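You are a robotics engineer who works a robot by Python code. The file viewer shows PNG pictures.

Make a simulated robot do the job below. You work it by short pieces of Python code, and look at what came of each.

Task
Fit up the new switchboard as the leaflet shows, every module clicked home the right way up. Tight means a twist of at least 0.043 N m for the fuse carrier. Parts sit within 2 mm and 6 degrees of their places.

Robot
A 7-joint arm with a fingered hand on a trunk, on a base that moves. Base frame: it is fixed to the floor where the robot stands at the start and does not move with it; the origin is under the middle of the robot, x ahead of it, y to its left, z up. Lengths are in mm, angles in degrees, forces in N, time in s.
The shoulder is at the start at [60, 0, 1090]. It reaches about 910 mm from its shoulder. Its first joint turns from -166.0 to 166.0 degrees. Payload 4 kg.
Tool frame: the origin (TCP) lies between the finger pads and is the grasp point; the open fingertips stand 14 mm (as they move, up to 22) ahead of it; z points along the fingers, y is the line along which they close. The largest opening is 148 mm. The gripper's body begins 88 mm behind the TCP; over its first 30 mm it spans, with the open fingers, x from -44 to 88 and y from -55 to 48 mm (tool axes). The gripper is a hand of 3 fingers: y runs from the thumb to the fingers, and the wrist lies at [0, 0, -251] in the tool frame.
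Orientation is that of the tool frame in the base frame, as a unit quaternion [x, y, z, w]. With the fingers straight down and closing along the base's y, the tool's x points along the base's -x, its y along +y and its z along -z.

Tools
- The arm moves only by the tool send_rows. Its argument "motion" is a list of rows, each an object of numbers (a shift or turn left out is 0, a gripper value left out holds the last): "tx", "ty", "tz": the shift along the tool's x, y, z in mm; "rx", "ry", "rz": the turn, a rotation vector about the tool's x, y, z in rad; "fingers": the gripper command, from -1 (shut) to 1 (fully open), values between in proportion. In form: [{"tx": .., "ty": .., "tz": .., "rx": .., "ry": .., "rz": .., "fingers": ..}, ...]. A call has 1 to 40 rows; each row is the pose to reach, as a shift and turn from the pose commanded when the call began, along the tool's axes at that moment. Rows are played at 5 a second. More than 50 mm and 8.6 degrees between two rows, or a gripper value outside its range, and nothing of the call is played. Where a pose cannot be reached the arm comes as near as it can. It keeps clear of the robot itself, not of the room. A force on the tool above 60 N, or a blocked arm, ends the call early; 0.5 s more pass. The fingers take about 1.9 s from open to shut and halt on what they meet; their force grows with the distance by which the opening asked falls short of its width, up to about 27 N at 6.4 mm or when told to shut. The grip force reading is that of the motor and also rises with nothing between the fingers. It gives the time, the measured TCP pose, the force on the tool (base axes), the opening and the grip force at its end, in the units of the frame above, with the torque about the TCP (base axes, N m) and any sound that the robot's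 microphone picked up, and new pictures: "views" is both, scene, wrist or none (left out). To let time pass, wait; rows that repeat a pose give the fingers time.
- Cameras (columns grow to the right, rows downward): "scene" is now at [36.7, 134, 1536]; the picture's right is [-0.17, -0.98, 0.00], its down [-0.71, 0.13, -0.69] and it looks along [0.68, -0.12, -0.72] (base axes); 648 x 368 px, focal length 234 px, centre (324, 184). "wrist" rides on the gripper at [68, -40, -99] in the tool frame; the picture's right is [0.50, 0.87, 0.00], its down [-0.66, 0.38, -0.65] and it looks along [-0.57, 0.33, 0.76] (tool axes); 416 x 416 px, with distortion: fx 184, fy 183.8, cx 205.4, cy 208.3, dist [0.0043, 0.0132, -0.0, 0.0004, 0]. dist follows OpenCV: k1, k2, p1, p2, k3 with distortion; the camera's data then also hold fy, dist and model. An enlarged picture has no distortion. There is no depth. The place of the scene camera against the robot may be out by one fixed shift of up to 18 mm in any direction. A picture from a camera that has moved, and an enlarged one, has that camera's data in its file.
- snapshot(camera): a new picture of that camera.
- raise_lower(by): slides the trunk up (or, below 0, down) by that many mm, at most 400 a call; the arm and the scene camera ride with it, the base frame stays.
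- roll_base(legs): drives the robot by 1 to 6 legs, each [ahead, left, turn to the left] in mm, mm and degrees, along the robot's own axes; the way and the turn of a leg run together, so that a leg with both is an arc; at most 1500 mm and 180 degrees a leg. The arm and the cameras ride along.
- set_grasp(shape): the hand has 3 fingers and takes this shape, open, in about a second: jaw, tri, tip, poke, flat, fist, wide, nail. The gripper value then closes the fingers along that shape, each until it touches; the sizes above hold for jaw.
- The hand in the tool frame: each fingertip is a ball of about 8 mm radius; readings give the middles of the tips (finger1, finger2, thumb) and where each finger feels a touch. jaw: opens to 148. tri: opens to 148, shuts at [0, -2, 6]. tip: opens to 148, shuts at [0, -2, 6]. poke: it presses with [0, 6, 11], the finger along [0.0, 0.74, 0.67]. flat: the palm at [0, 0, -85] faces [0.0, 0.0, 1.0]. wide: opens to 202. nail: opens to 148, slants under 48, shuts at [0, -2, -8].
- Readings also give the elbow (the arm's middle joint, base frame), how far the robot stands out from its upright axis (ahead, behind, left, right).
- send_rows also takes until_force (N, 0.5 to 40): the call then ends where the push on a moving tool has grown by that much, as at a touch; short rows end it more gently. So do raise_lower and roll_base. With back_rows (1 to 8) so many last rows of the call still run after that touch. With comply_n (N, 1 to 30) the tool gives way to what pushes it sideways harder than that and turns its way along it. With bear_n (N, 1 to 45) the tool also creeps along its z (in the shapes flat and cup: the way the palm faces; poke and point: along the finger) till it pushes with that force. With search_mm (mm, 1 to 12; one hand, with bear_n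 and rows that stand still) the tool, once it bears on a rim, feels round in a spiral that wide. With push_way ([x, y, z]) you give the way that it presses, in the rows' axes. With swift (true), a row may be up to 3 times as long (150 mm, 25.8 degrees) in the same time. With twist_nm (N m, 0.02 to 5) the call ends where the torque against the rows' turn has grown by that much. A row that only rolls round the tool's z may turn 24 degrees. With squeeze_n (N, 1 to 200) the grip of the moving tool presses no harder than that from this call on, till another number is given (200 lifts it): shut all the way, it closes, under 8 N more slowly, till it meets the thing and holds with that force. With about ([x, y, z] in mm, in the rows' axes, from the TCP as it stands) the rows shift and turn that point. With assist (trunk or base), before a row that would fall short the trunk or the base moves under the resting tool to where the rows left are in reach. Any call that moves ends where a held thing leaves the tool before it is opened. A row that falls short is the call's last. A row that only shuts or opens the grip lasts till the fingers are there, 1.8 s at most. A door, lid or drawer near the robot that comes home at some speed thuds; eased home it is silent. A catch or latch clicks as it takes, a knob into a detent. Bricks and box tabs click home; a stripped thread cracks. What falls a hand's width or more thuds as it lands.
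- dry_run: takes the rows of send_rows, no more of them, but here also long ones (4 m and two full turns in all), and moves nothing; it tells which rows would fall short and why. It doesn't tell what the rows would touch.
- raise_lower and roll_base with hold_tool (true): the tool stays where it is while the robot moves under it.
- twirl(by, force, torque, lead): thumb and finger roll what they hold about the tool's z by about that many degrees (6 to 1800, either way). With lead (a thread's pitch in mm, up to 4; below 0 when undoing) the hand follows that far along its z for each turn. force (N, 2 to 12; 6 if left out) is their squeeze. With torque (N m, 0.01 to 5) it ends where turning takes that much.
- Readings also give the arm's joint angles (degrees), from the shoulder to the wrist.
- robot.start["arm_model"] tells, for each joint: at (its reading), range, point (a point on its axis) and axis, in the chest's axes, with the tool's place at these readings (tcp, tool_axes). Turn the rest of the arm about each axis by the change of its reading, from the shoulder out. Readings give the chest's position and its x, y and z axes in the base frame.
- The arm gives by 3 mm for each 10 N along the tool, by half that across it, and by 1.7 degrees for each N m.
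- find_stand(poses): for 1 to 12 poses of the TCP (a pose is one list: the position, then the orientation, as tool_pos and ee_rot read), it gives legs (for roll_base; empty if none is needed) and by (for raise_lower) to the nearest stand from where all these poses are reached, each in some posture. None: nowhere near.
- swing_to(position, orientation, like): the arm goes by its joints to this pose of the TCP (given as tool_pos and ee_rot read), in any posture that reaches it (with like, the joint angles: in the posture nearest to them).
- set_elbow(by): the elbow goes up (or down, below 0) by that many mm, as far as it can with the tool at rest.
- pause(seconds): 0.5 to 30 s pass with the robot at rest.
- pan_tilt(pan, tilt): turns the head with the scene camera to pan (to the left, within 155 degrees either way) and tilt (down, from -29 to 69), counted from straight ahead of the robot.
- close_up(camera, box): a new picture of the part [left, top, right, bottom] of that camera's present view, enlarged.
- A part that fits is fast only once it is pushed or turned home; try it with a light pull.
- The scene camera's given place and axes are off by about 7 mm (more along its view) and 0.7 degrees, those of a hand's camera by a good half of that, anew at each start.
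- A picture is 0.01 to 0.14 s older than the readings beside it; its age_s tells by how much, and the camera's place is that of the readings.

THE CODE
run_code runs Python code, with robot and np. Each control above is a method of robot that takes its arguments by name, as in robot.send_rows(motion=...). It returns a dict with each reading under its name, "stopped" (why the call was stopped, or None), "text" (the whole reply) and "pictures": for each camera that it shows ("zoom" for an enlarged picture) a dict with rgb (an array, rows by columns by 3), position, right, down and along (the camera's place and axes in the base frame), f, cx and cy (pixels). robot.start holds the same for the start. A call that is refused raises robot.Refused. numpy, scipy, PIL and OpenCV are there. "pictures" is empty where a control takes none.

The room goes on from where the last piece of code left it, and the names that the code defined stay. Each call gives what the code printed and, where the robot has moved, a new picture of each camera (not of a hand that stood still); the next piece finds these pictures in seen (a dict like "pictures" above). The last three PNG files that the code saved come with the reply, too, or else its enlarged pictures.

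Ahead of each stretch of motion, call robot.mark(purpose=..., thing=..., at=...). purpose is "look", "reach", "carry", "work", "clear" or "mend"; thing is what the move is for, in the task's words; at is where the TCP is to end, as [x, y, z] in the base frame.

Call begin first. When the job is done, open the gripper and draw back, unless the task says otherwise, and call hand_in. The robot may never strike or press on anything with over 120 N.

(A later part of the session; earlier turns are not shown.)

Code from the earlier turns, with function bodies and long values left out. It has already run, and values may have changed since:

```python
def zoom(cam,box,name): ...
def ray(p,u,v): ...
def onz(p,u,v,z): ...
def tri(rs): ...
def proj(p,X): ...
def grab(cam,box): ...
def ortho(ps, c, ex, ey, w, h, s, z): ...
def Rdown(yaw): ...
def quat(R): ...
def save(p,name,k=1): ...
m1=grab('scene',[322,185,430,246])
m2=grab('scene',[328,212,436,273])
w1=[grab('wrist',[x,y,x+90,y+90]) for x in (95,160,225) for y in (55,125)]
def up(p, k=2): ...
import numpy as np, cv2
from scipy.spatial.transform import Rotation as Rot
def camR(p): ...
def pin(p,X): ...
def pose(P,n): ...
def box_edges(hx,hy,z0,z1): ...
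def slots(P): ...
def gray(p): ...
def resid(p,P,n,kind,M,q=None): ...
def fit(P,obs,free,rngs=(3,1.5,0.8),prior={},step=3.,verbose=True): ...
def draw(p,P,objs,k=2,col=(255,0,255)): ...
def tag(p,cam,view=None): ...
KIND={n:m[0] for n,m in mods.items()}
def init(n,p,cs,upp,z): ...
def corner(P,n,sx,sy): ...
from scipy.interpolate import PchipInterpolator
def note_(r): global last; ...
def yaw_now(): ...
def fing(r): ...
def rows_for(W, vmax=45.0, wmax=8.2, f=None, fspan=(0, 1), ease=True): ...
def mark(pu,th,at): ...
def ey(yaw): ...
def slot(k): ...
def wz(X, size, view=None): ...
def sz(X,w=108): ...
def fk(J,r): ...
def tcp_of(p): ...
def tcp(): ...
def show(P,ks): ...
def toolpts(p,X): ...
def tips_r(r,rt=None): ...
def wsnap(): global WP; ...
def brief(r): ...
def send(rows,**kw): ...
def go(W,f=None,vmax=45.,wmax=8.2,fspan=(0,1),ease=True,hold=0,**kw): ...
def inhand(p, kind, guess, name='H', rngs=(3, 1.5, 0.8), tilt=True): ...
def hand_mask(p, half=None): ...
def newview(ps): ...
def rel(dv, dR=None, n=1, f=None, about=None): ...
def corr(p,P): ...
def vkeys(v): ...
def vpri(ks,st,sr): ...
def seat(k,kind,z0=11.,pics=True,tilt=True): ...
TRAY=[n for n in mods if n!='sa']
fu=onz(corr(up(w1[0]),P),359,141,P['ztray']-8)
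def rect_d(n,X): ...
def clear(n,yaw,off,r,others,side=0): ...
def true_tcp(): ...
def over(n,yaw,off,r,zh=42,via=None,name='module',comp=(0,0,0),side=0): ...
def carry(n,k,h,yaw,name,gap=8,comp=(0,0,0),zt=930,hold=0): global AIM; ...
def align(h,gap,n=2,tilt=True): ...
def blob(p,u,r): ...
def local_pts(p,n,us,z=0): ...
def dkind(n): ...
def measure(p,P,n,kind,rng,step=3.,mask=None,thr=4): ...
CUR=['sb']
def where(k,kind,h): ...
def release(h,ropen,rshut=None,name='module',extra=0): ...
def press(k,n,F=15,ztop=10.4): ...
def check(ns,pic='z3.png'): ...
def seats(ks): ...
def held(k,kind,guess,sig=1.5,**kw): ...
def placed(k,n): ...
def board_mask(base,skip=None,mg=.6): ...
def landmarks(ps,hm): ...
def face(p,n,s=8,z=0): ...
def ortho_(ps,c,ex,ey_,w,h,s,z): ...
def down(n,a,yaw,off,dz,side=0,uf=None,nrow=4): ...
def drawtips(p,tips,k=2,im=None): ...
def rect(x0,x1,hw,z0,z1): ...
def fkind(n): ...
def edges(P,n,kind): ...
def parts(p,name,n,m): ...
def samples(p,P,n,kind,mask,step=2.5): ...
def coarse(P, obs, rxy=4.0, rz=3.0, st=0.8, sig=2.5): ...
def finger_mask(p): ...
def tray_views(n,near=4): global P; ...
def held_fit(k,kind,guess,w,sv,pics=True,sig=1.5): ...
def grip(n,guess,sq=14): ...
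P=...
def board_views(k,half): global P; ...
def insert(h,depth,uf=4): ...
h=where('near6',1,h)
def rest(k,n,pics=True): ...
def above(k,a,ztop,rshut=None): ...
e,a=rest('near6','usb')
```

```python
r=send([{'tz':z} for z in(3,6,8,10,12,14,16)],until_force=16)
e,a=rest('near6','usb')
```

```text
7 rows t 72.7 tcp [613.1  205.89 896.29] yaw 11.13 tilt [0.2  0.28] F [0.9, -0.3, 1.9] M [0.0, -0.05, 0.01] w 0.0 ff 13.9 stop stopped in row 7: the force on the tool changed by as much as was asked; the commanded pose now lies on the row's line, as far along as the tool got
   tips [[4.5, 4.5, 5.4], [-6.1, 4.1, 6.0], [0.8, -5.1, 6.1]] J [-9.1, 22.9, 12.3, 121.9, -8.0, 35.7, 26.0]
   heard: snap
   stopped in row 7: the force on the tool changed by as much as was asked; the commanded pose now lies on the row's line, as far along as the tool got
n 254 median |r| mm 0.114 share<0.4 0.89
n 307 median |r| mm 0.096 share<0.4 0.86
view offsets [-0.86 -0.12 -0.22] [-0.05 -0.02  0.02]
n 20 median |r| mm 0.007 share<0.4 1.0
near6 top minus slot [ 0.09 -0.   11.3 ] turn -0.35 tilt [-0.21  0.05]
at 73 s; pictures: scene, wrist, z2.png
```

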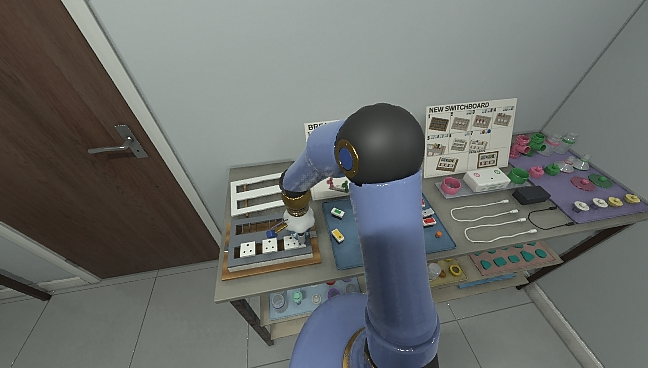

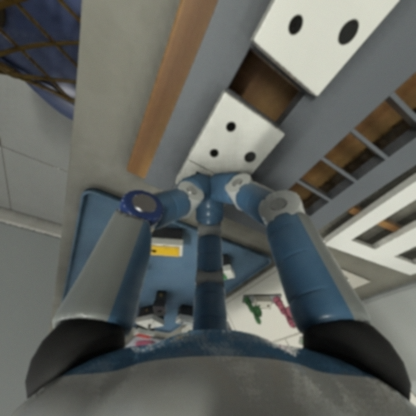

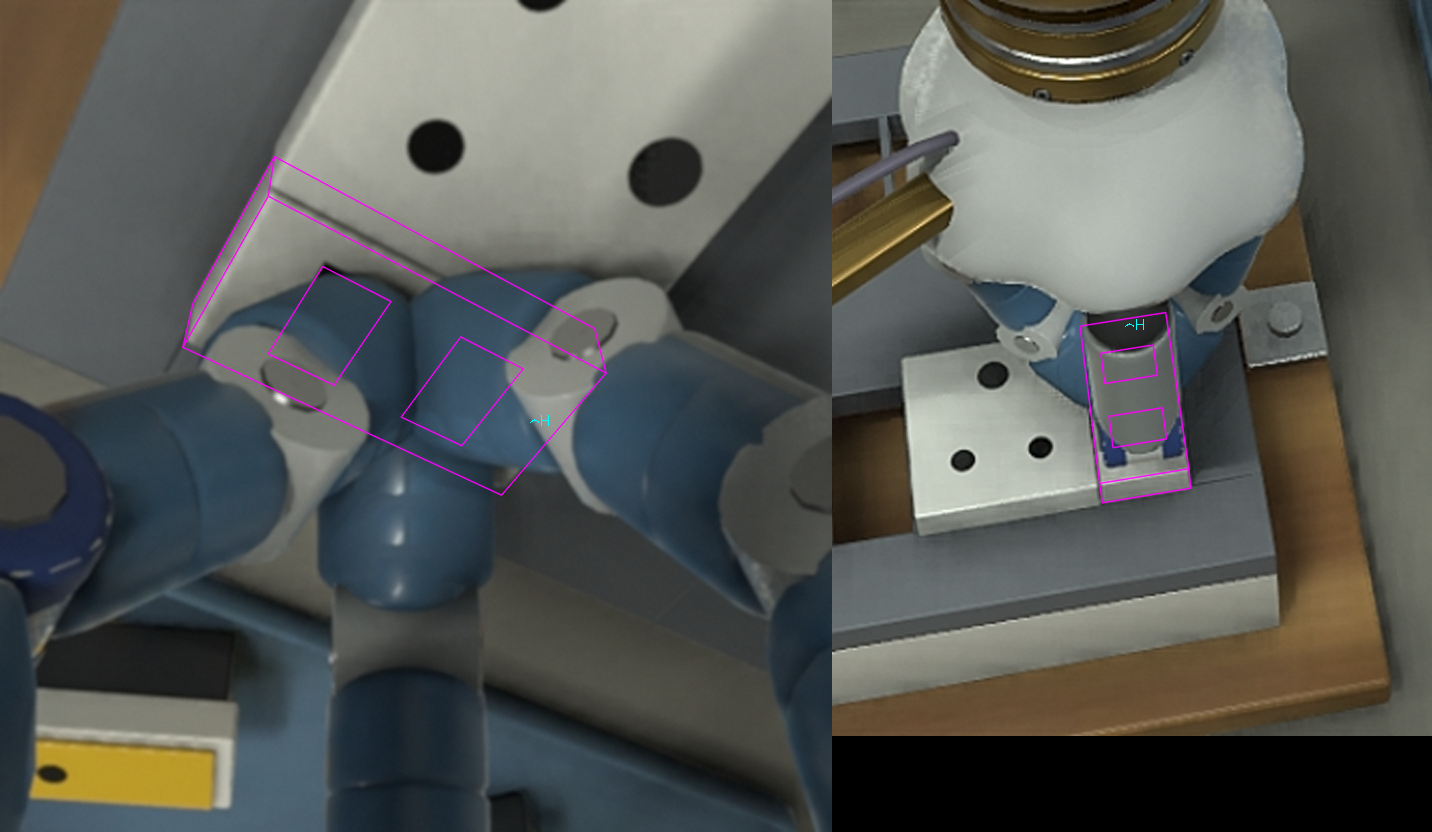

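```python
placed('near6','usb')
fz=sz(fu,60);save(fz,'z1.png',2)
fw=tag(dict(w1[0]),'wr','v1')
def clearE(n,yaw,off,r,others,side=0): return clear(n,yaw,off,r,others,side)
rest_=list(TRAY)
for n,opts in [('r1',[(0,8,26),(0,14,26),(0,18,26),(180,8,26.5),(-90,9,40),(-90,12,40),(90,9,40)]),('r2',[(90,9,40),(90,12,39),(180,18,25),(0,8,25)]),('r3',[(180,8,26),(180,12,26),(180,14,26),(0,8,27),(90,9,40),(-90,9,40)])]:
    for k,off,r_ in opts:
        yaw=(P[n+'.a']+k+180)%360-180;print(n,k,off,r_,'yaw %.0f'%yaw,'place',11+k,clear(n,yaw,off,r_,rest_))
    rest_.remove(n)
im=ortho_([corr(w1[0],P)],(720,-230),(0,-1),(1,0),170,200,5,P['ztray']);save(im,'z2.png')
```

```text
r1 0 8 26 yaw 92 place 11 [(-3.6, 'dim', 3.0), (34.0, 'r2', 3.0), (-3.2, 'r2', 3.8)]
r1 0 14 26 yaw 92 place 11 [(0.3, 'dim', 3.0), (28.1, 'r2', 3.0), (-5.9, 'r2', 9.8)]
r1 0 18 26 yaw 92 place 11 [(3.9, 'dim', 3.0), (24.1, 'r2', 3.0), (-6.8, 'r2', 13.8)]
r1 180 8 26.5 yaw -88 place 191 [(22.6, 'r2', 3.5), (3.8, 'dim', 3.5), (22.7, 'dim', 4.3)]
r1 -90 9 40 yaw 2 place -79 [(5.1, 'g4', 4.0), (12.2, 'dim', 4.0), (35.8, 'r2', 30.1)]
r1 -90 12 40 yaw 2 place -79 [(3.3, 'r2', 3.9), (14.9, 'dim', 3.9), (37.4, 'r2', 33.1)]
r1 90 9 40 yaw -178 place 101 [(33.9, 'dim', 4.0), (-7.0, 'r2', 4.0), (-12.3, 'dim', 30.1)]
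r2 90 9 40 yaw 12 place 101 [(8.0, 'g4', 4.0), (23.0, 'g4', 4.0), (-1.9, 'fuse', 30.1)]
r2 90 12 39 yaw 12 place 101 [(11.3, 'g4', 3.0), (23.5, 'g4', 3.0), (-1.5, 'fuse', 32.1)]
r2 180 18 25 yaw 102 place 191 [(-6.7, 'g4', 2.2), (12.0, 'fuse', 2.2), (20.5, 'g4', 12.8)]
r2 0 8 25 yaw -78 place 11 [(12.9, 'fuse', 2.2), (-7.2, 'g4', 2.2), (27.8, 'g4', 2.8)]
r3 180 8 26 yaw -2 place 191 [(28.6, 'g4', 3.0), (25.3, 'dim', 3.0), (0.1, 'g4', 3.8)]
r3 180 12 26 yaw -2 place 191 [(24.6, 'g4', 3.0), (22.8, 'dim', 3.0), (-3.6, 'g4', 7.8)]
r3 180 14 26 yaw -2 place 191 [(22.6, 'g4', 3.0), (21.6, 'dim', 3.0), (-5.5, 'g4', 9.8)]
r3 0 8 27 yaw 178 place 11 [(19.2, 'dim', 3.9), (17.5, 'g4', 3.9), (64.2, 'dim', 4.8)]
r3 90 9 40 yaw -92 place 101 [(-4.6, 'g4', 4.0), (61.0, 'g4', 4.0), (7.1, 'dim', 30.1)]
r3 -90 9 40 yaw 88 place -79 [(56.0, 'dim', 4.0), (3.3, 'g4', 4.0), (29.3, 'g4', 30.1)]
at 73 s; pictures: z1.png, z2.png
```

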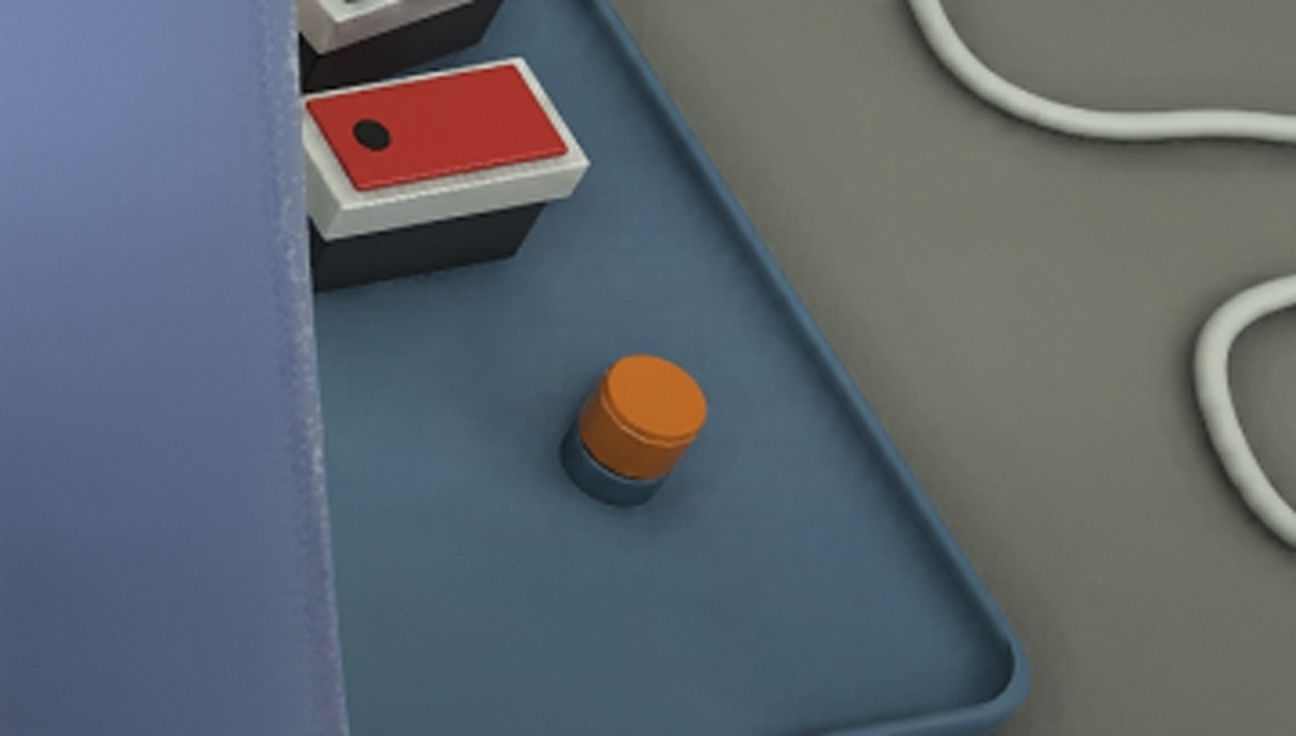

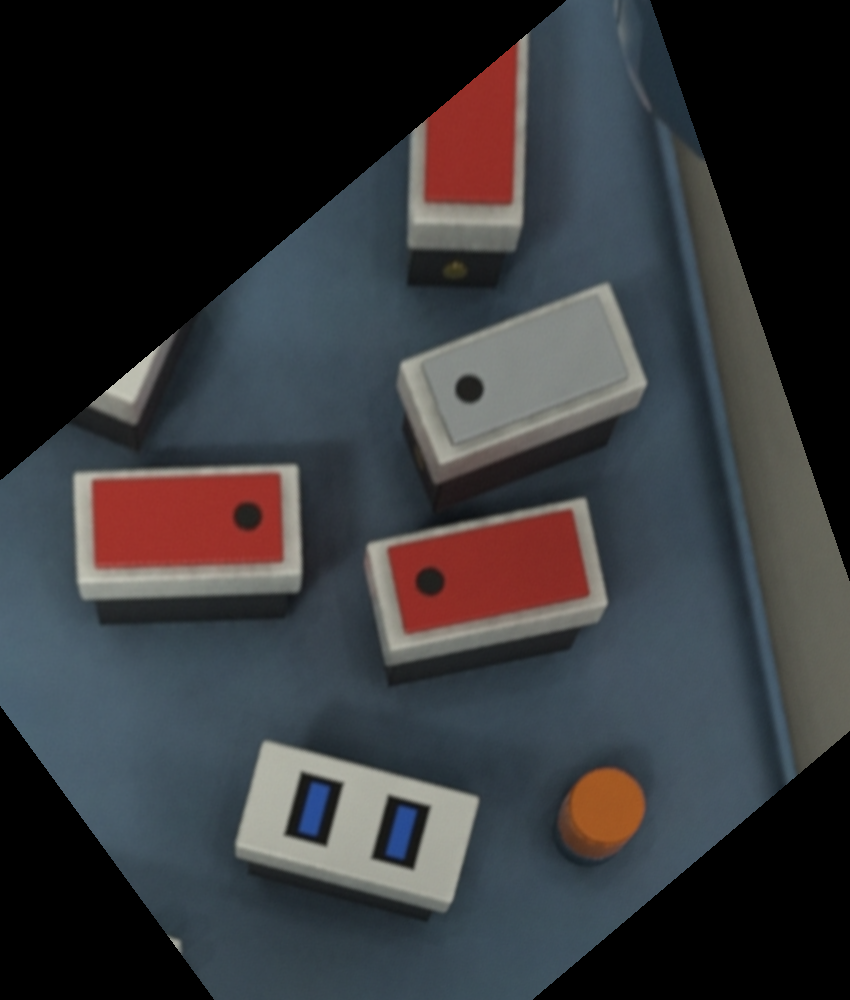

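```python
q=corr(w1[0],P);X=np.array([659,-266.6,P['ztray']]);d=X-q['position']
ft=tri([(q['position'],d/np.linalg.norm(d)),ray(corr(up(fz),P),656,396)]);print('fuse top',ft)
kt=tri([ray(corr(up(m1),P),581,164),ray(corr(up(w1[3]),P),202,612)]);print('knob top',kt)
def dry(W):
    rows=rows_for(W,90,20,ease=False)[:40];r=robot.dry_run(motion=rows);print(r['text'][:400])
o=pose(P,'r3')[0]
dry([[700,0,930,90],[o[0]+8,o[1],880,177.8]])
o=pose(P,'r1')[0];s=slot('near4')
dry([[700,0,930,5],[o[0],o[1],860,2],[650,0,930,-40],[s[0],s[1],900,-79]])
```

```text
fuse top (array([ 662.04, -268.62,  843.42]), [0.2, 0.2])
knob top (array([824.64, -51.53, 833.89]), [1.0, 1.0])
every row is in reach
fingertips at the last pose, as now bent (base frame): [[799.0, -247.0, 874.0], [800.0, -236.0, 874.0], [808.0, -242.0, 874.0]]
every row is in reach
fingertips at the last pose, as now bent (base frame): [[604.0, 266.0, 893.0], [594.0, 264.0, 893.0], [598.0, 274.0, 893.0]]
at 73 s; pictures: scene, wrist
```

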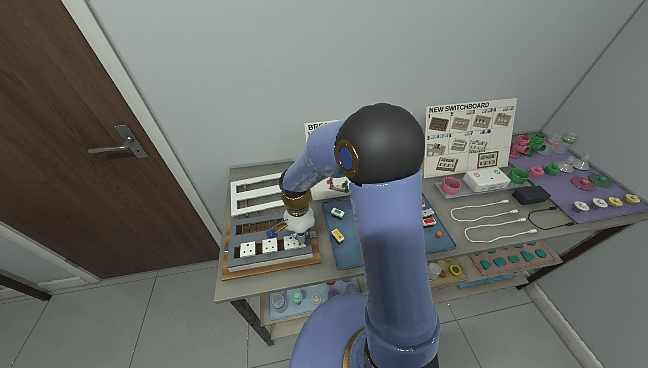

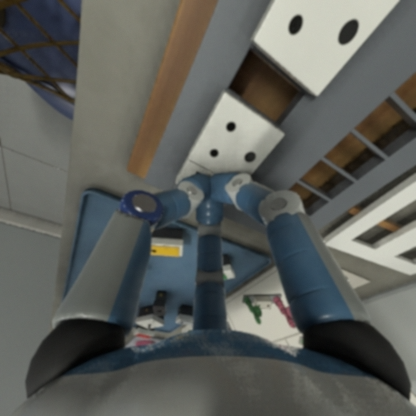

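```python
fu=ft[0];kn=kt[0]
CUR[0]='r1';yaw=P['r1.a']-90
a=over('r1',yaw,10.5,39.5,zh=28,name='red switch module')
print(clear('r1',yaw,10.5,39.5,TRAY))
p=seats(['near5','near6']);CUR[0]='r1';save(p,'z3.png',2)
```

```text
11 rows t 75.4 tcp [ 701.12 -182.34  882.42] yaw 2.26 tilt [-0.26 -0.26] F [-0.5, 0.3, 0.4] M [-0.01, 0.02, -0.03] w 61.8 ff 0.1 stop None
   tips [[34.6, 20.5, 5.8], [-34.1, 19.9, 5.9], [-0.4, -38.6, 6.3]] J [35.3, 34.1, 0.2, 103.7, -0.6, 42.2, -26.6]
n 288 median |r| mm 0.143 share<0.4 0.84
view offset [2.42 0.53 0.83] module moved [ 0.09 -0.22 -0.03]
tcp minus aim [-1.46  0.92  0.66]
[(4.7, 'r2', 3.6), (13.4, 'dim', 3.6), (36.1, 'r2', 31.1)]
near5 sc top [ 0.    0.   10.64] turn 0.10
near6 usb top [ 0.   -0.   11.02] turn -0.09
at 75 s; pictures: scene, wrist, z1.png, z3.png
```

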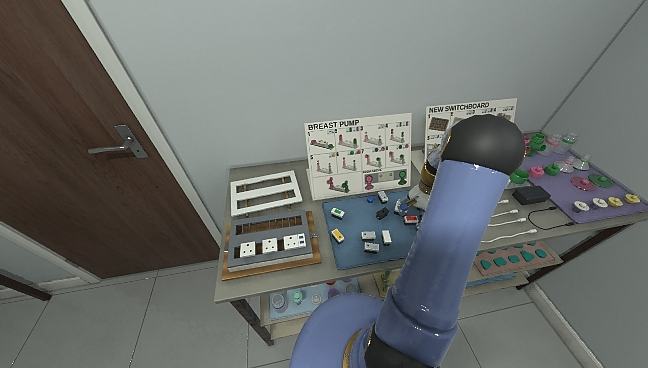

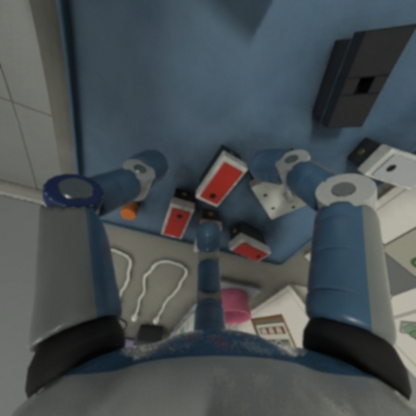

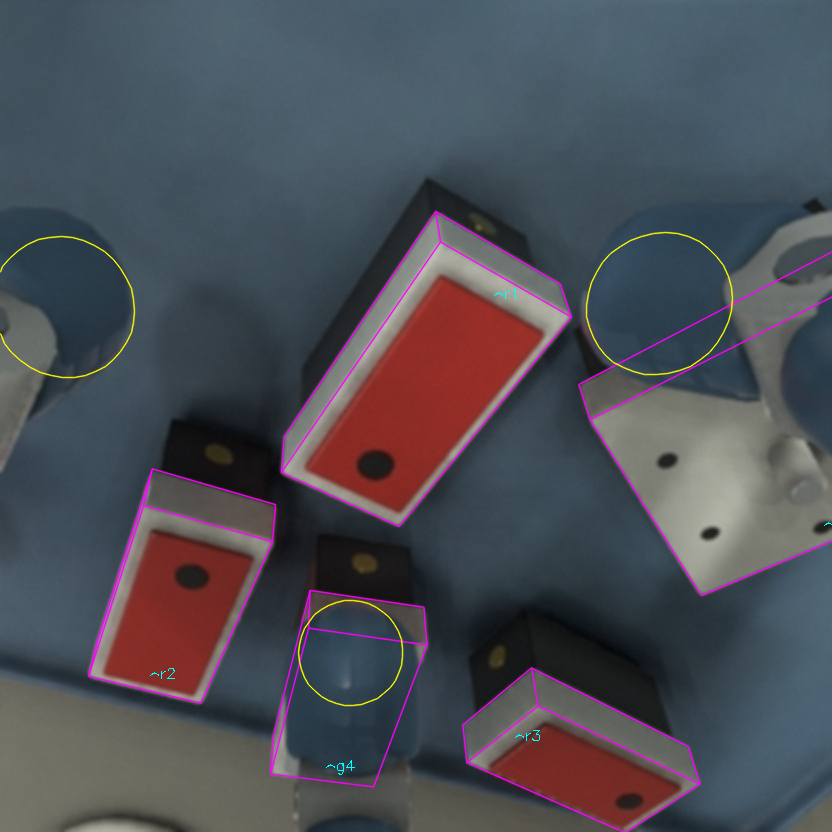

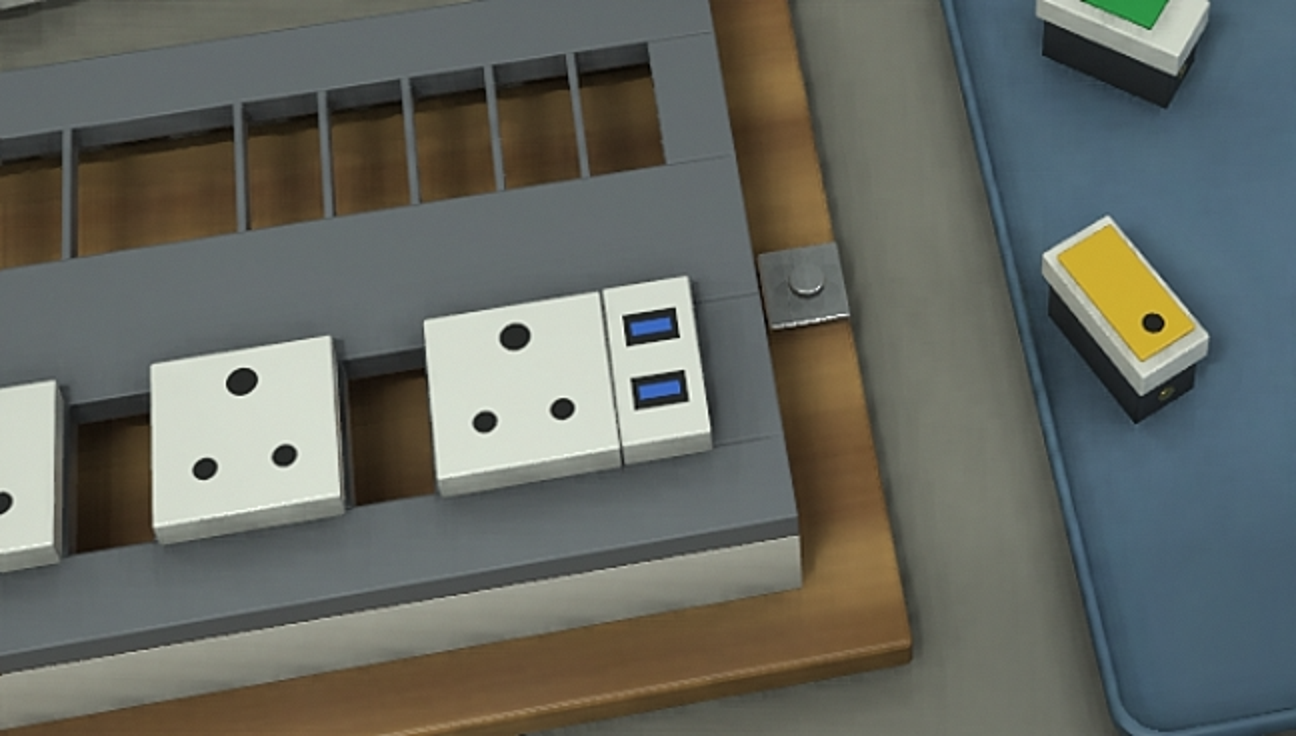

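```python
w,a=tray_views('r1')
P=fit(P,[(w,'r1','fr'),(m2,'r1','fr'),(m1,'r1','fr'),(w1[0],'r1','fr'),(w1[0],'r2','fr')],['rx0','rx1','rw','rz0','rz1'],rngs=(.5,.4),step=1.5);show(P,['rx0','rx1','rw','rz0','rz1'])
top,a=down('r1',a,yaw,10.5,4.5,uf=3)
if last['stopped'] is None and abs(top[0])<2.5 and abs(top[2]-4.5)<1.6 and 9<top[1]<13:
    h=grip('r1',(0,top[1]-1,top[2]-.7,90))
```

```text
n 288 median |r| mm 0.141 share<0.4 0.83
view offset [2.45 0.51 0.79] module moved [ 0.01 -0.01  0.  ]
n 190 median |r| mm 0.089 share<0.4 0.99
{'rx0': -18.97, 'rx1': 19.0, 'rw': 10.55, 'rz0': 1.05, 'rz1': 0.69}
4 rows t 76.9 tcp [ 704.6  -184.64  857.94] yaw 1.66 tilt [-0.04  0.28] F [0.7, 0.2, -0.2] M [-0.01, 0.0, 0.03] w 61.8 ff 0.1 stop None
   tips [[34.6, 20.5, 5.8], [-34.1, 19.9, 5.9], [-0.4, -38.6, 6.3]] J [35.8, 37.4, 0.3, 103.2, -0.1, 39.6, -26.9]
n 242 median |r| mm 0.089 share<0.4 0.96
view offset [0.86 0.18 0.45] module moved [-0.27  0.18 -0.23]
module top in tool [1.77 9.92 3.81] yaw err -0.47
1 rows t 79.4 tcp [ 704.59 -184.74  857.54] yaw 1.66 tilt [-0.04  0.28] F [0.4, -0.2, 0.0] M [-0.01, 0.03, 0.0] w 26.9 ff 13.9 stop None
   tips [[28.1, 15.0, 5.1], [-27.4, 14.9, 5.0], [0.5, -5.9, 3.5]] J [35.8, 37.5, 0.3, 103.1, -0.1, 39.5, -26.9]
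   mean force: [-0.02, -0.14, -0.11]
   touch: [[22.2, 15.0, 5.1], [-22.2, 15.2, 5.2], [-0.1, -0.9, 4.0]]
n 87 median |r| mm 0.067 share<0.4 1.0
in hand top [-0.02 11.25  1.89] ang 89.81 | bottom minus slot (up,left,z) [  23.98 -570.66  -41.97] turn needed -80.37 tilt [ 4.74 -0.81] vs hand [4.78 0.27]
at 79 s; pictures: scene, wrist, z2.png, z1.png
```

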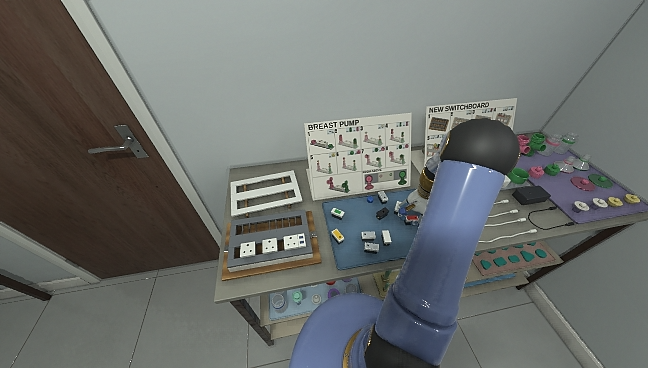

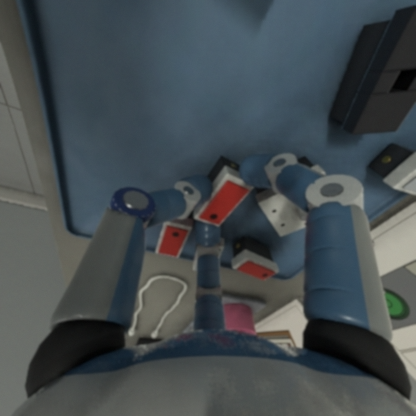

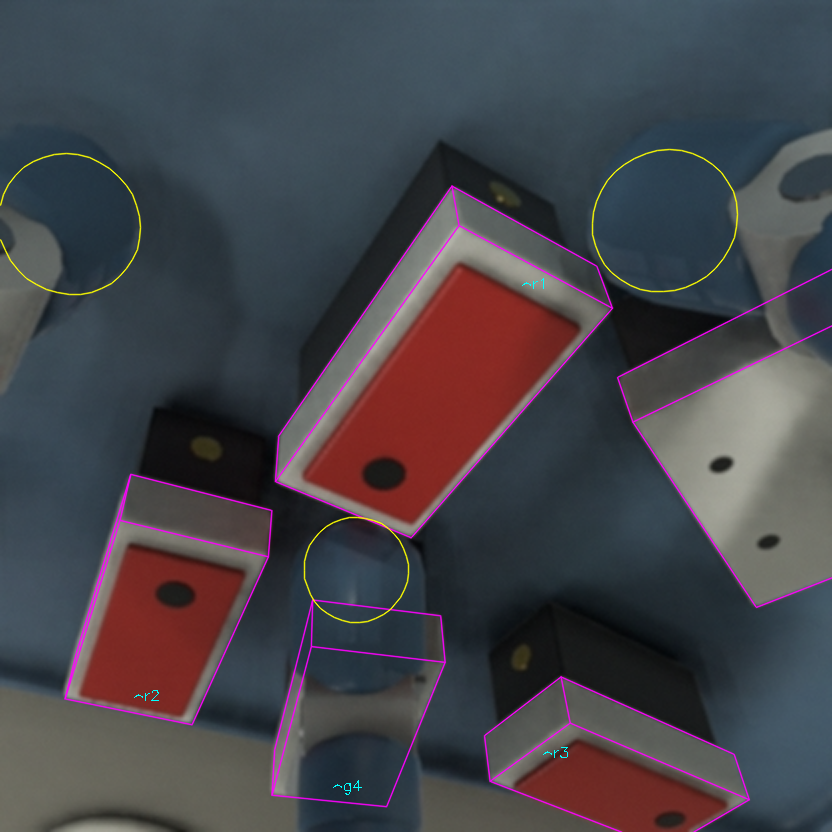

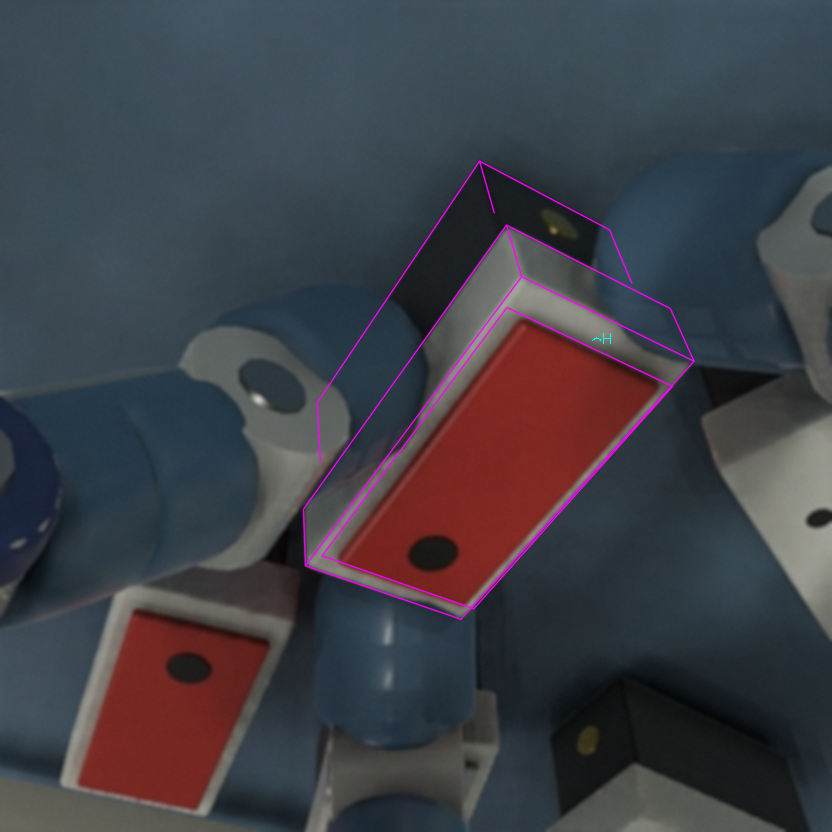

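```python
print(local_pts(w,'r1',[np.array(u)/2-.25 for u in[(441,275),(545,332),(400,513),(306,467)]],z=2.))
P.update(rx0=-18.6,rx1=18.6,rw=8.7,rz0=2.,rz1=2.)
mv10=r'''
def rows_for(W,vmax=45.,wmax=8.2,f=None,fspan=(0,1),ease=True,lean=None):
    p0,R0=tcp();y0=yaw_now();K=np.array([[*p0,y0]]+[list(w) for w in W],float)
    d=np.diff(K,axis=0);L=np.maximum(np.maximum(np.linalg.norm(d[:,:3],axis=1)/vmax,abs(d[:,3])/wmax),1e-3)
    sp=PchipInterpolator(np.r_[0,np.cumsum(L)],K);s=np.linspace(0,L.sum(),600);Q=sp(s);d=np.diff(Q,axis=0)
    c=np.r_[0,np.cumsum(np.maximum(np.linalg.norm(d[:,:3],axis=1)/vmax,abs(d[:,3])/wmax)+1e-9)];T=c[-1]
    if ease and T>2:
        n=int(np.ceil(T+1.0));v=np.ones(n);v[0]=.6;v[-1]=.4
    else: n=max(1,int(np.ceil(T)));v=np.ones(n)
    ts=np.cumsum(v)/v.sum()*T;out=[]
    l0=Rot.from_matrix(Rdown(y0).T@R0).as_rotvec();l1=np.zeros(3) if lean is None else np.array(lean)
    for i,t in enumerate(ts):
        q=sp(np.interp(t,c,s));R=Rdown(q[3])@Rot.from_rotvec(l0+(l1-l0)*min(1,t/T*1.3)).as_matrix()
        dt=R0.T@(q[:3]-p0);rv=Rot.from_matrix(R0.T@R).as_rotvec()
        want=-np.radians(q[3]-y0)
        if abs(rv[2]-want)>3: rv=rv*(1-2*np.pi/np.linalg.norm(rv))
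        row=dict(zip(('tx','ty','tz','rx','ry','rz'),map(float,[*dt,*rv])))
        if f is not None and (i+1)/n>=fspan[0]: row['fingers']=f
        out.append(row)
    return out
def go(W,f=None,vmax=45.,wmax=8.2,fspan=(0,1),ease=True,hold=0,lean=None,**kw):
    rows=rows_for(W,vmax,wmax,f,fspan,ease,lean);rows+=[rows[-1]]*hold
    return send(rows,**kw)
def carry(n,k,h,name,gap=18,creep=(0,1.2,0),pitch=1.,zt=940,turns=0):
    global AIM
    top=h['top']+creep;s=slot(k);zl=h['R'].T@h['Rm'][:,2]
    lean=np.cross(zl,[0,0,-1.]);lean=lean+np.radians([-pitch,0,0])*0 ;lean[1]*=.5
    lean=lean+np.array([np.radians(pitch),0,0])*np.sign(np.cross([0,1,-1.],[0,0,-1.])[0])
    y0=yaw_now();yaw=P['F.a']-h['g'][3]+360*turns
    R=Rdown(yaw)@Rot.from_rotvec(lean).as_matrix()
    t=s+[0,0,gap+P['mH']]-R@top;AIM=t.copy();print('lean',np.degrees(lean),'yaw',y0,'->',yaw)
    p0=tcp()[0];u=t-p0;u[2]=0;L=np.linalg.norm(u);u/=L
    mark('carry',name,AIM-[0,0,gap+5])
    if n in TRAY: TRAY.remove(n)
    go([[p0[0],p0[1],p0[2]+36,y0],[*(p0+u*55)[:2],zt,y0+(yaw-y0)*.2],[*(t-u*35)[:2],zt,y0+(yaw-y0)*.93],[*t,yaw]],lean=lean)
    h=held(k,KIND[n],(*top,h['g'][3]));print('tcp minus aim',h['a']-AIM);return h
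'''
open('mv10.py','w').write(mv10);exec(mv10)
h=carry('r1','near4',h,'red switch module',creep=(0,.5,0),pitch=0.)
```

```text
[[ 18.88   8.63   2.  ]
 [ 19.12  -8.56   2.  ]
 [-18.57  -8.99   2.  ]
 [-18.21   8.39   2.  ]]
lean [-4.77  0.13  0.  ] yaw 1.6618419178296804 -> -78.70825238787234
14 rows t 82.9 tcp [594.39 281.92 915.23] yaw -78.42 tilt [ 0.98 -4.97] F [-0.6, 0.4, 0.2] M [0.01, -0.02, -0.01] w 26.8 ff 14.1 stop None
   tips [[28.1, 15.0, 5.1], [-27.2, 15.1, 4.5], [0.5, -5.9, 3.5]] J [-34.6, 25.5, -1.8, 112.1, -4.9, 45.0, 125.1]
   touch: [[23.1, 15.1, 5.0], [-22.3, 15.0, 5.1], [-0.2, 0.2, 4.3]]
n 417 median |r| mm 0.102 share<0.4 0.89
n 361 median |r| mm 0.081 share<0.4 0.94
view offsets [-0.29  2.16 -0.48] [-0.05 -0.02  0.01]
n 95 median |r| mm 0.07 share<0.4 0.97
in hand top [ 0.11 11.66  1.85] ang 90.89 | bottom minus slot (up,left,z) [-2.27  1.64 16.22] turn needed -1.37 tilt [-0.68  0.05] vs hand [ 5.  -0.7]
tcp minus aim [-3.06  1.01 -1.88]
at 83 s; pictures: scene, wrist, z1.png
```

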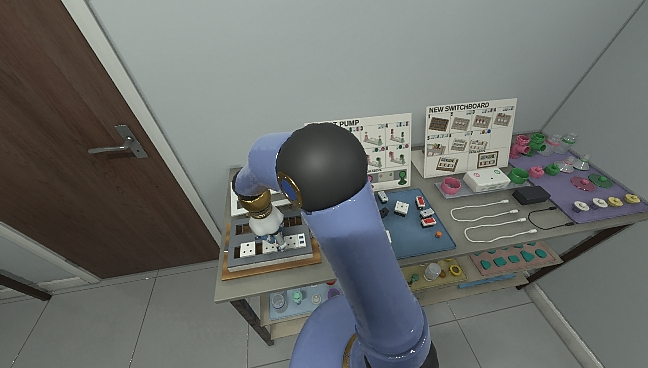

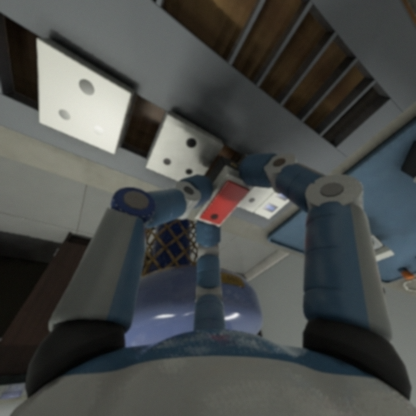

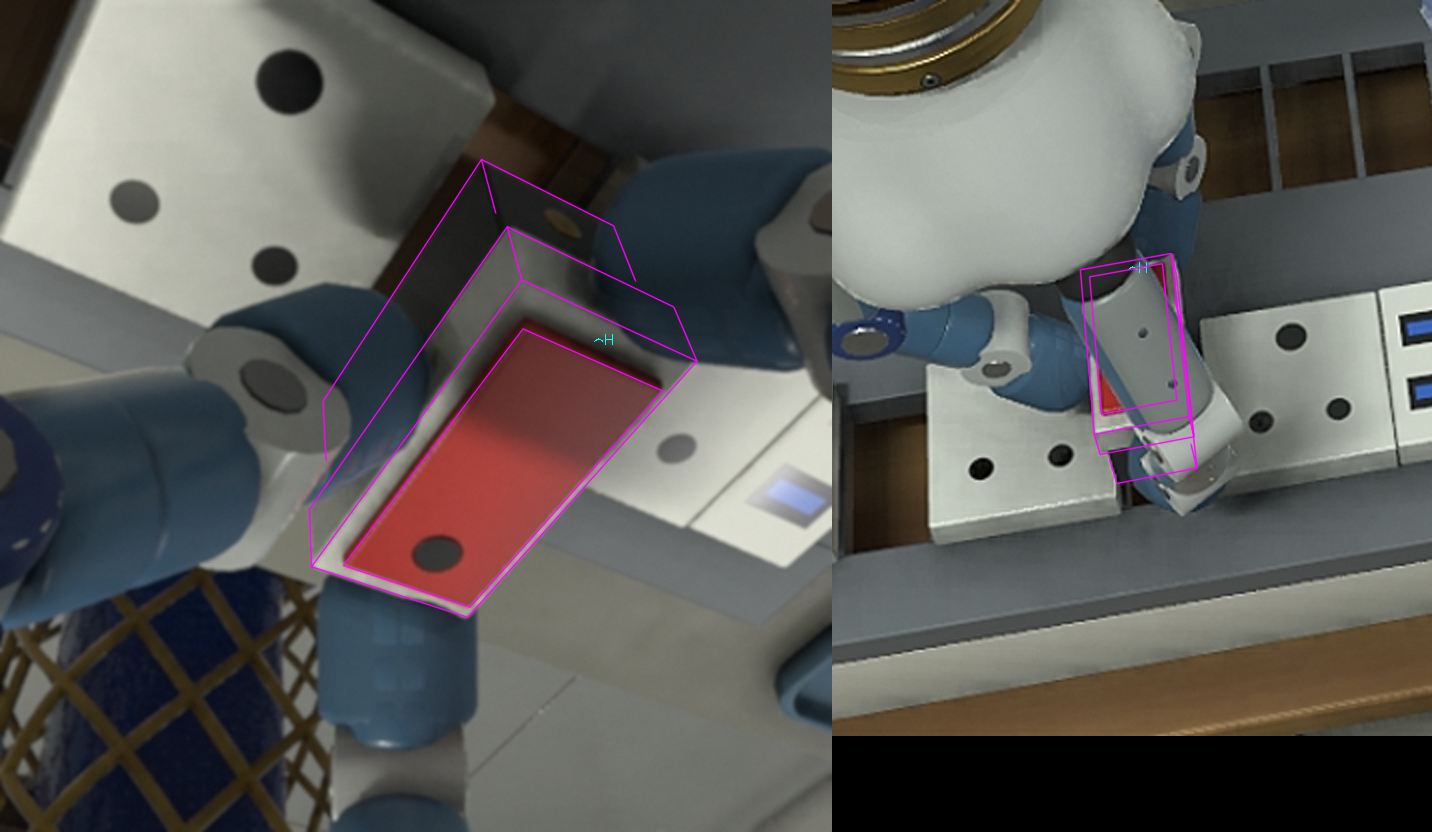

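```python
u1=blob(w,np.array((375,465))/2,9);u2=blob(m2,np.array((1046,76))/2,5);u3=blob(w1[0],np.array((542,660))/2,7)
X=tri([ray(corr(p,P),*(u+.5)) for p,u in((w,u1),(m2,u2),(w1[0],u3))]);o,R=pose(P,'r1');print(R.T@(X[0]-o),X[1])
_parts=parts
for use in ((1,0,0),(1,1,0),(1,0,1),(1,1,1)):
    parts=lambda p,name,n,m:[(p,name,k,m) for k,u in zip((KIND[n],dkind(n),fkind(n)),use) if k and u]
    held_fit('near4',1,h['g'],h['w'],h['sv'],pics=False)
parts=_parts
save(h['w'],'z2.png',2)
```

```text
[-12.13  -0.27   2.22] [0.2, 0.1, 0.1]
n 59 median |r| mm 0.049 share<0.4 0.95
in hand top [ 0.32 11.81  2.02] ang 90.87 | bottom minus slot (up,left,z) [-2.4   1.59 16.06] turn needed -1.35 tilt [-0.02 -0.18] vs hand [ 5.25 -0.14]
n 68 median |r| mm 0.066 share<0.4 0.94
in hand top [ 0.17 11.72  1.89] ang 91.02 | bottom minus slot (up,left,z) [-2.3   1.62 16.19] turn needed -1.50 tilt [-0.52 -0.05] vs hand [ 5.1  -0.63]
n 86 median |r| mm 0.085 share<0.4 0.98
in hand top [ 0.27 11.69  1.89] ang 90.71 | bottom minus slot (up,left,z) [-2.34  1.64 16.18] turn needed -1.19 tilt [-0.24 -0.01] vs hand [ 5.07 -0.35]
n 95 median |r| mm 0.07 share<0.4 0.97
in hand top [ 0.12 11.66  1.85] ang 90.89 | bottom minus slot (up,left,z) [-2.27  1.64 16.22] turn needed -1.37 tilt [-0.67  0.06] vs hand [ 4.99 -0.79]
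at 83 s; pictures: z2.png
```

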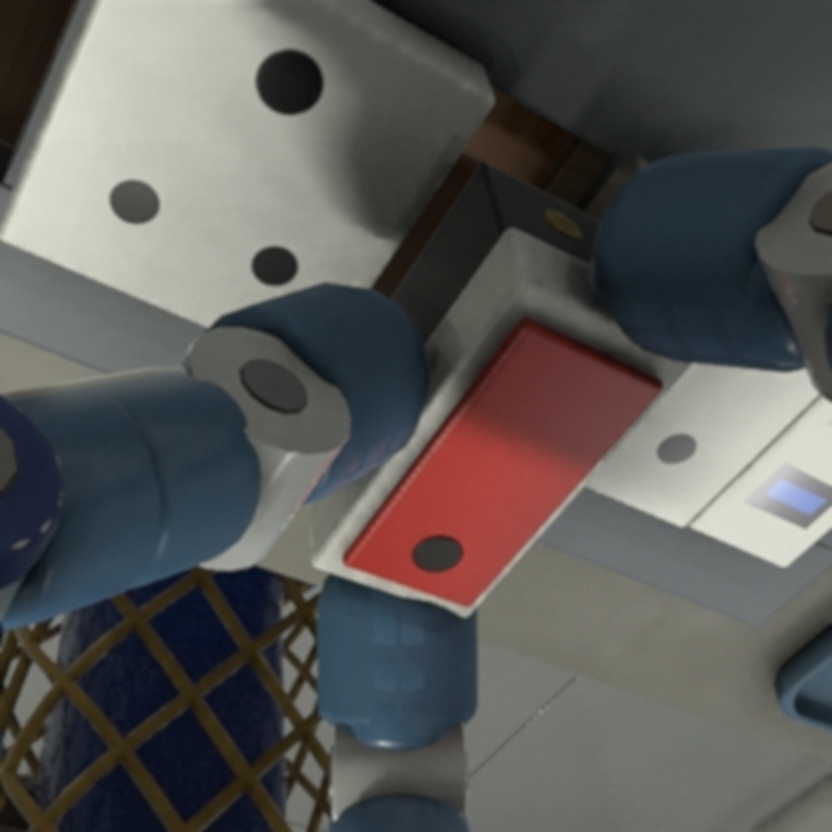

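```python
def align(h,gap,tilt=True,uf=3):
    dv=h['s']+[0,0,gap]-h['b'];dR=np.array([0,0,np.radians(h['da'])]);tl=np.cross(h['Rm'][:,2],[0,0,1])
    if tilt and np.degrees(np.linalg.norm(tl))>1.3: dR=dR+tl*.8
    b=h['b']-h['a']+tcp()[0];z=dv[2]
    fs=[(.7,.1),(1,.3),(1,.65),(1,1)] if z<-7 else [(.6,.4),(1,1)]
    return send([rel([dv[0]*u,dv[1]*u,z*v],dR*u,about=b)[0] for u,v in fs],until_force=uf)
r=align(h,3.)
h=held('near4',1,(*h['g'],'in'))
```

```text
4 rows t 84.2 tcp [598.75 281.16 900.46] yaw -79.65 tilt [ 1.08 -4.75] F [-0.1, 0.2, -0.9] M [0.0, 0.01, -0.03] w 26.6 ff 14.2 stop None
   tips [[28.1, 15.0, 5.1], [-27.2, 15.1, 4.5], [0.5, -5.9, 3.5]] J [-34.3, 27.4, -2.2, 112.1, -4.6, 43.1, 125.6]
   touch: [[22.7, 15.1, 4.9], [-22.2, 15.4, 5.1], [0.4, -0.2, 3.5]]
n 319 median |r| mm 0.094 share<0.4 0.9
n 351 median |r| mm 0.086 share<0.4 0.93
view offsets [-0.65  1.06  0.39] [-0.08 -0.07  0.01]
n 74 median |r| mm 0.044 share<0.4 0.97
in hand top [ 0.08 11.75  2.07] ang 90.18 | bottom minus slot (up,left,z) [ 0.69 -1.49  2.07] turn needed 0.58 tilt [-0.03  0.89] vs hand [3.98 0.09]
at 84 s; pictures: scene, wrist, z1.png
```

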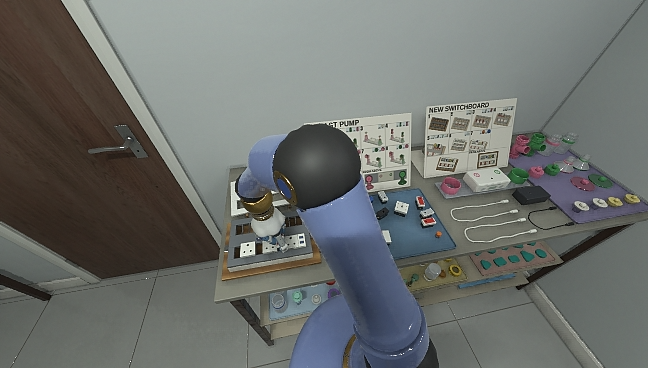

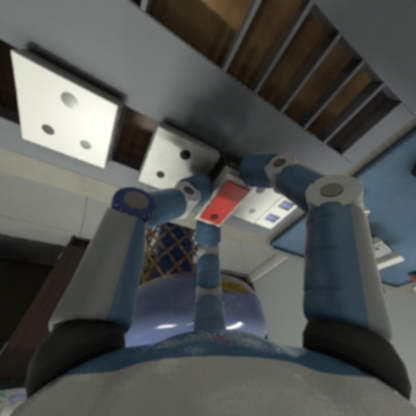

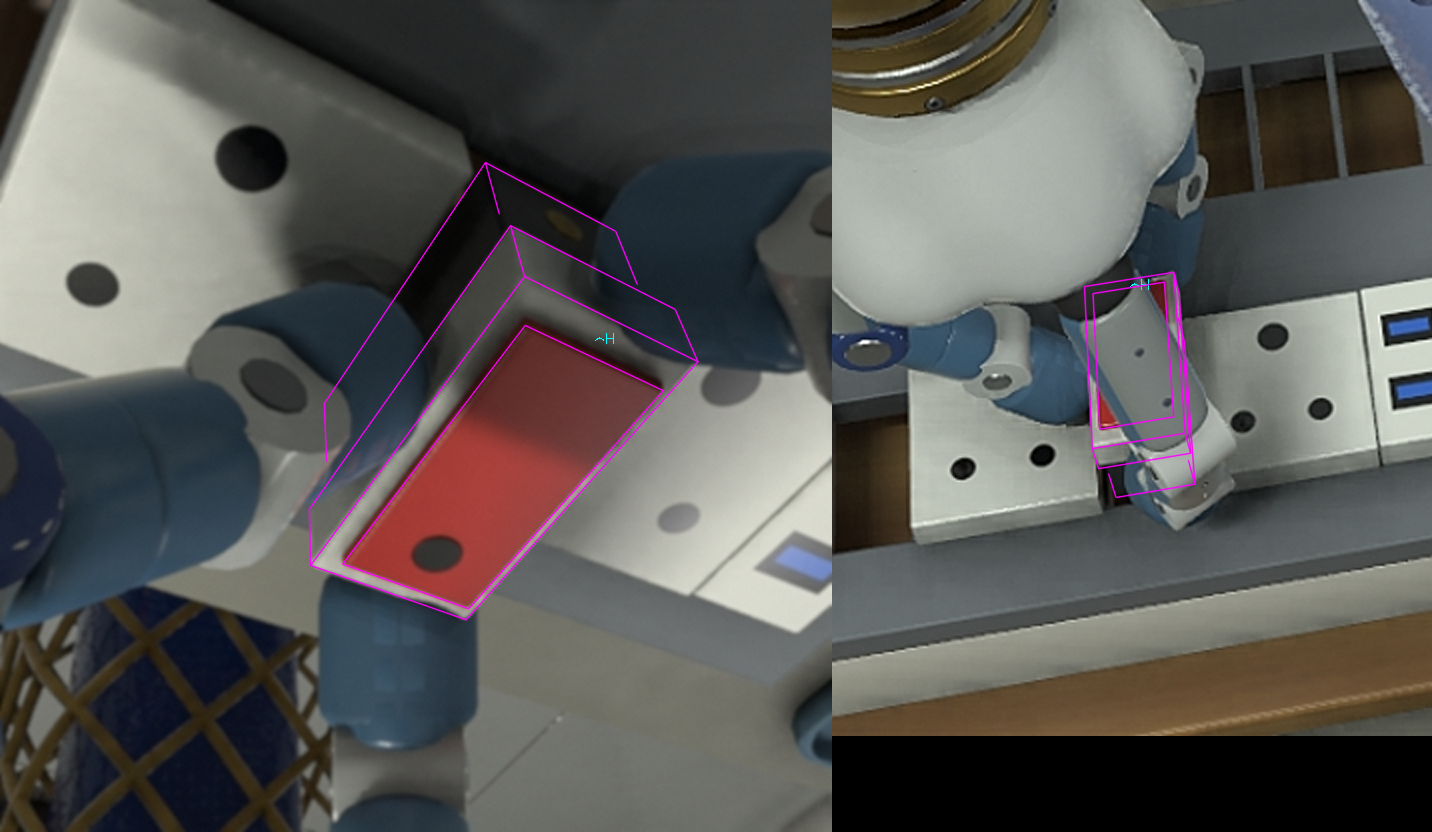

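```python
def blend(h,hp,wgt=.5):
    # mix the in-hand attitude with the earlier, less hidden measurement
    Rp=h['R']@hp['R'].T@hp['Rm'];dv=Rot.from_matrix(Rp@h['Rm'].T).as_rotvec()
    if np.degrees(np.linalg.norm(dv))>2.5: print('attitude changed',np.degrees(dv));return h
    Rm=Rot.from_rotvec(dv*wgt).as_matrix()@h['Rm'];o=h['b']+h['Rm'][:,2]*P['mH'];b=o-Rm[:,2]*P['mH'];RF=pose(P,'F')[1]
    h=dict(h,Rm=Rm,b=b,da=h['da']-np.degrees(dv[2])*wgt,e=RF.T@(b-h['s']));print('blended e',h['e'],'turn %.2f'%h['da']);return h
h['b']=h['b']+pose(P,'F')[1]@np.array([0.15,0.25,0]);h['da']=0.25
r=insert(h,4.8)
h=where('near4',1,h)
```

```text
4 rows t 85.5 tcp [597.25 282.58 895.11] yaw -79.72 tilt [ 1.05 -4.77] F [-0.3, -0.5, 1.3] M [-0.01, 0.01, 0.0] w 25.9 ff 14.7 stop None
   tips [[27.7, 14.7, 4.6], [-27.2, 15.1, 4.5], [0.5, -5.9, 3.5]] J [-34.6, 28.2, -2.2, 112.2, -4.6, 42.3, 125.9]
   touch: [[23.5, 15.2, 4.6], [-22.2, 14.9, 4.9], [-0.3, 0.0, 5.1]]
n 334 median |r| mm 0.1 share<0.4 0.91
n 329 median |r| mm 0.09 share<0.4 0.94
view offsets [-0.2   1.34 -0.54] [ 0.04 -0.    0.02]
n 73 median |r| mm 0.044 share<0.4 0.99
in hand top [-0.01 11.55  2.04] ang 90.20 | bottom minus slot (up,left,z) [-0.1   0.03 -4.18] turn needed 0.62 tilt [-0.07  2.01] vs hand [2.88 0.07]
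at 85 s; pictures: scene, wrist, z1.png
```

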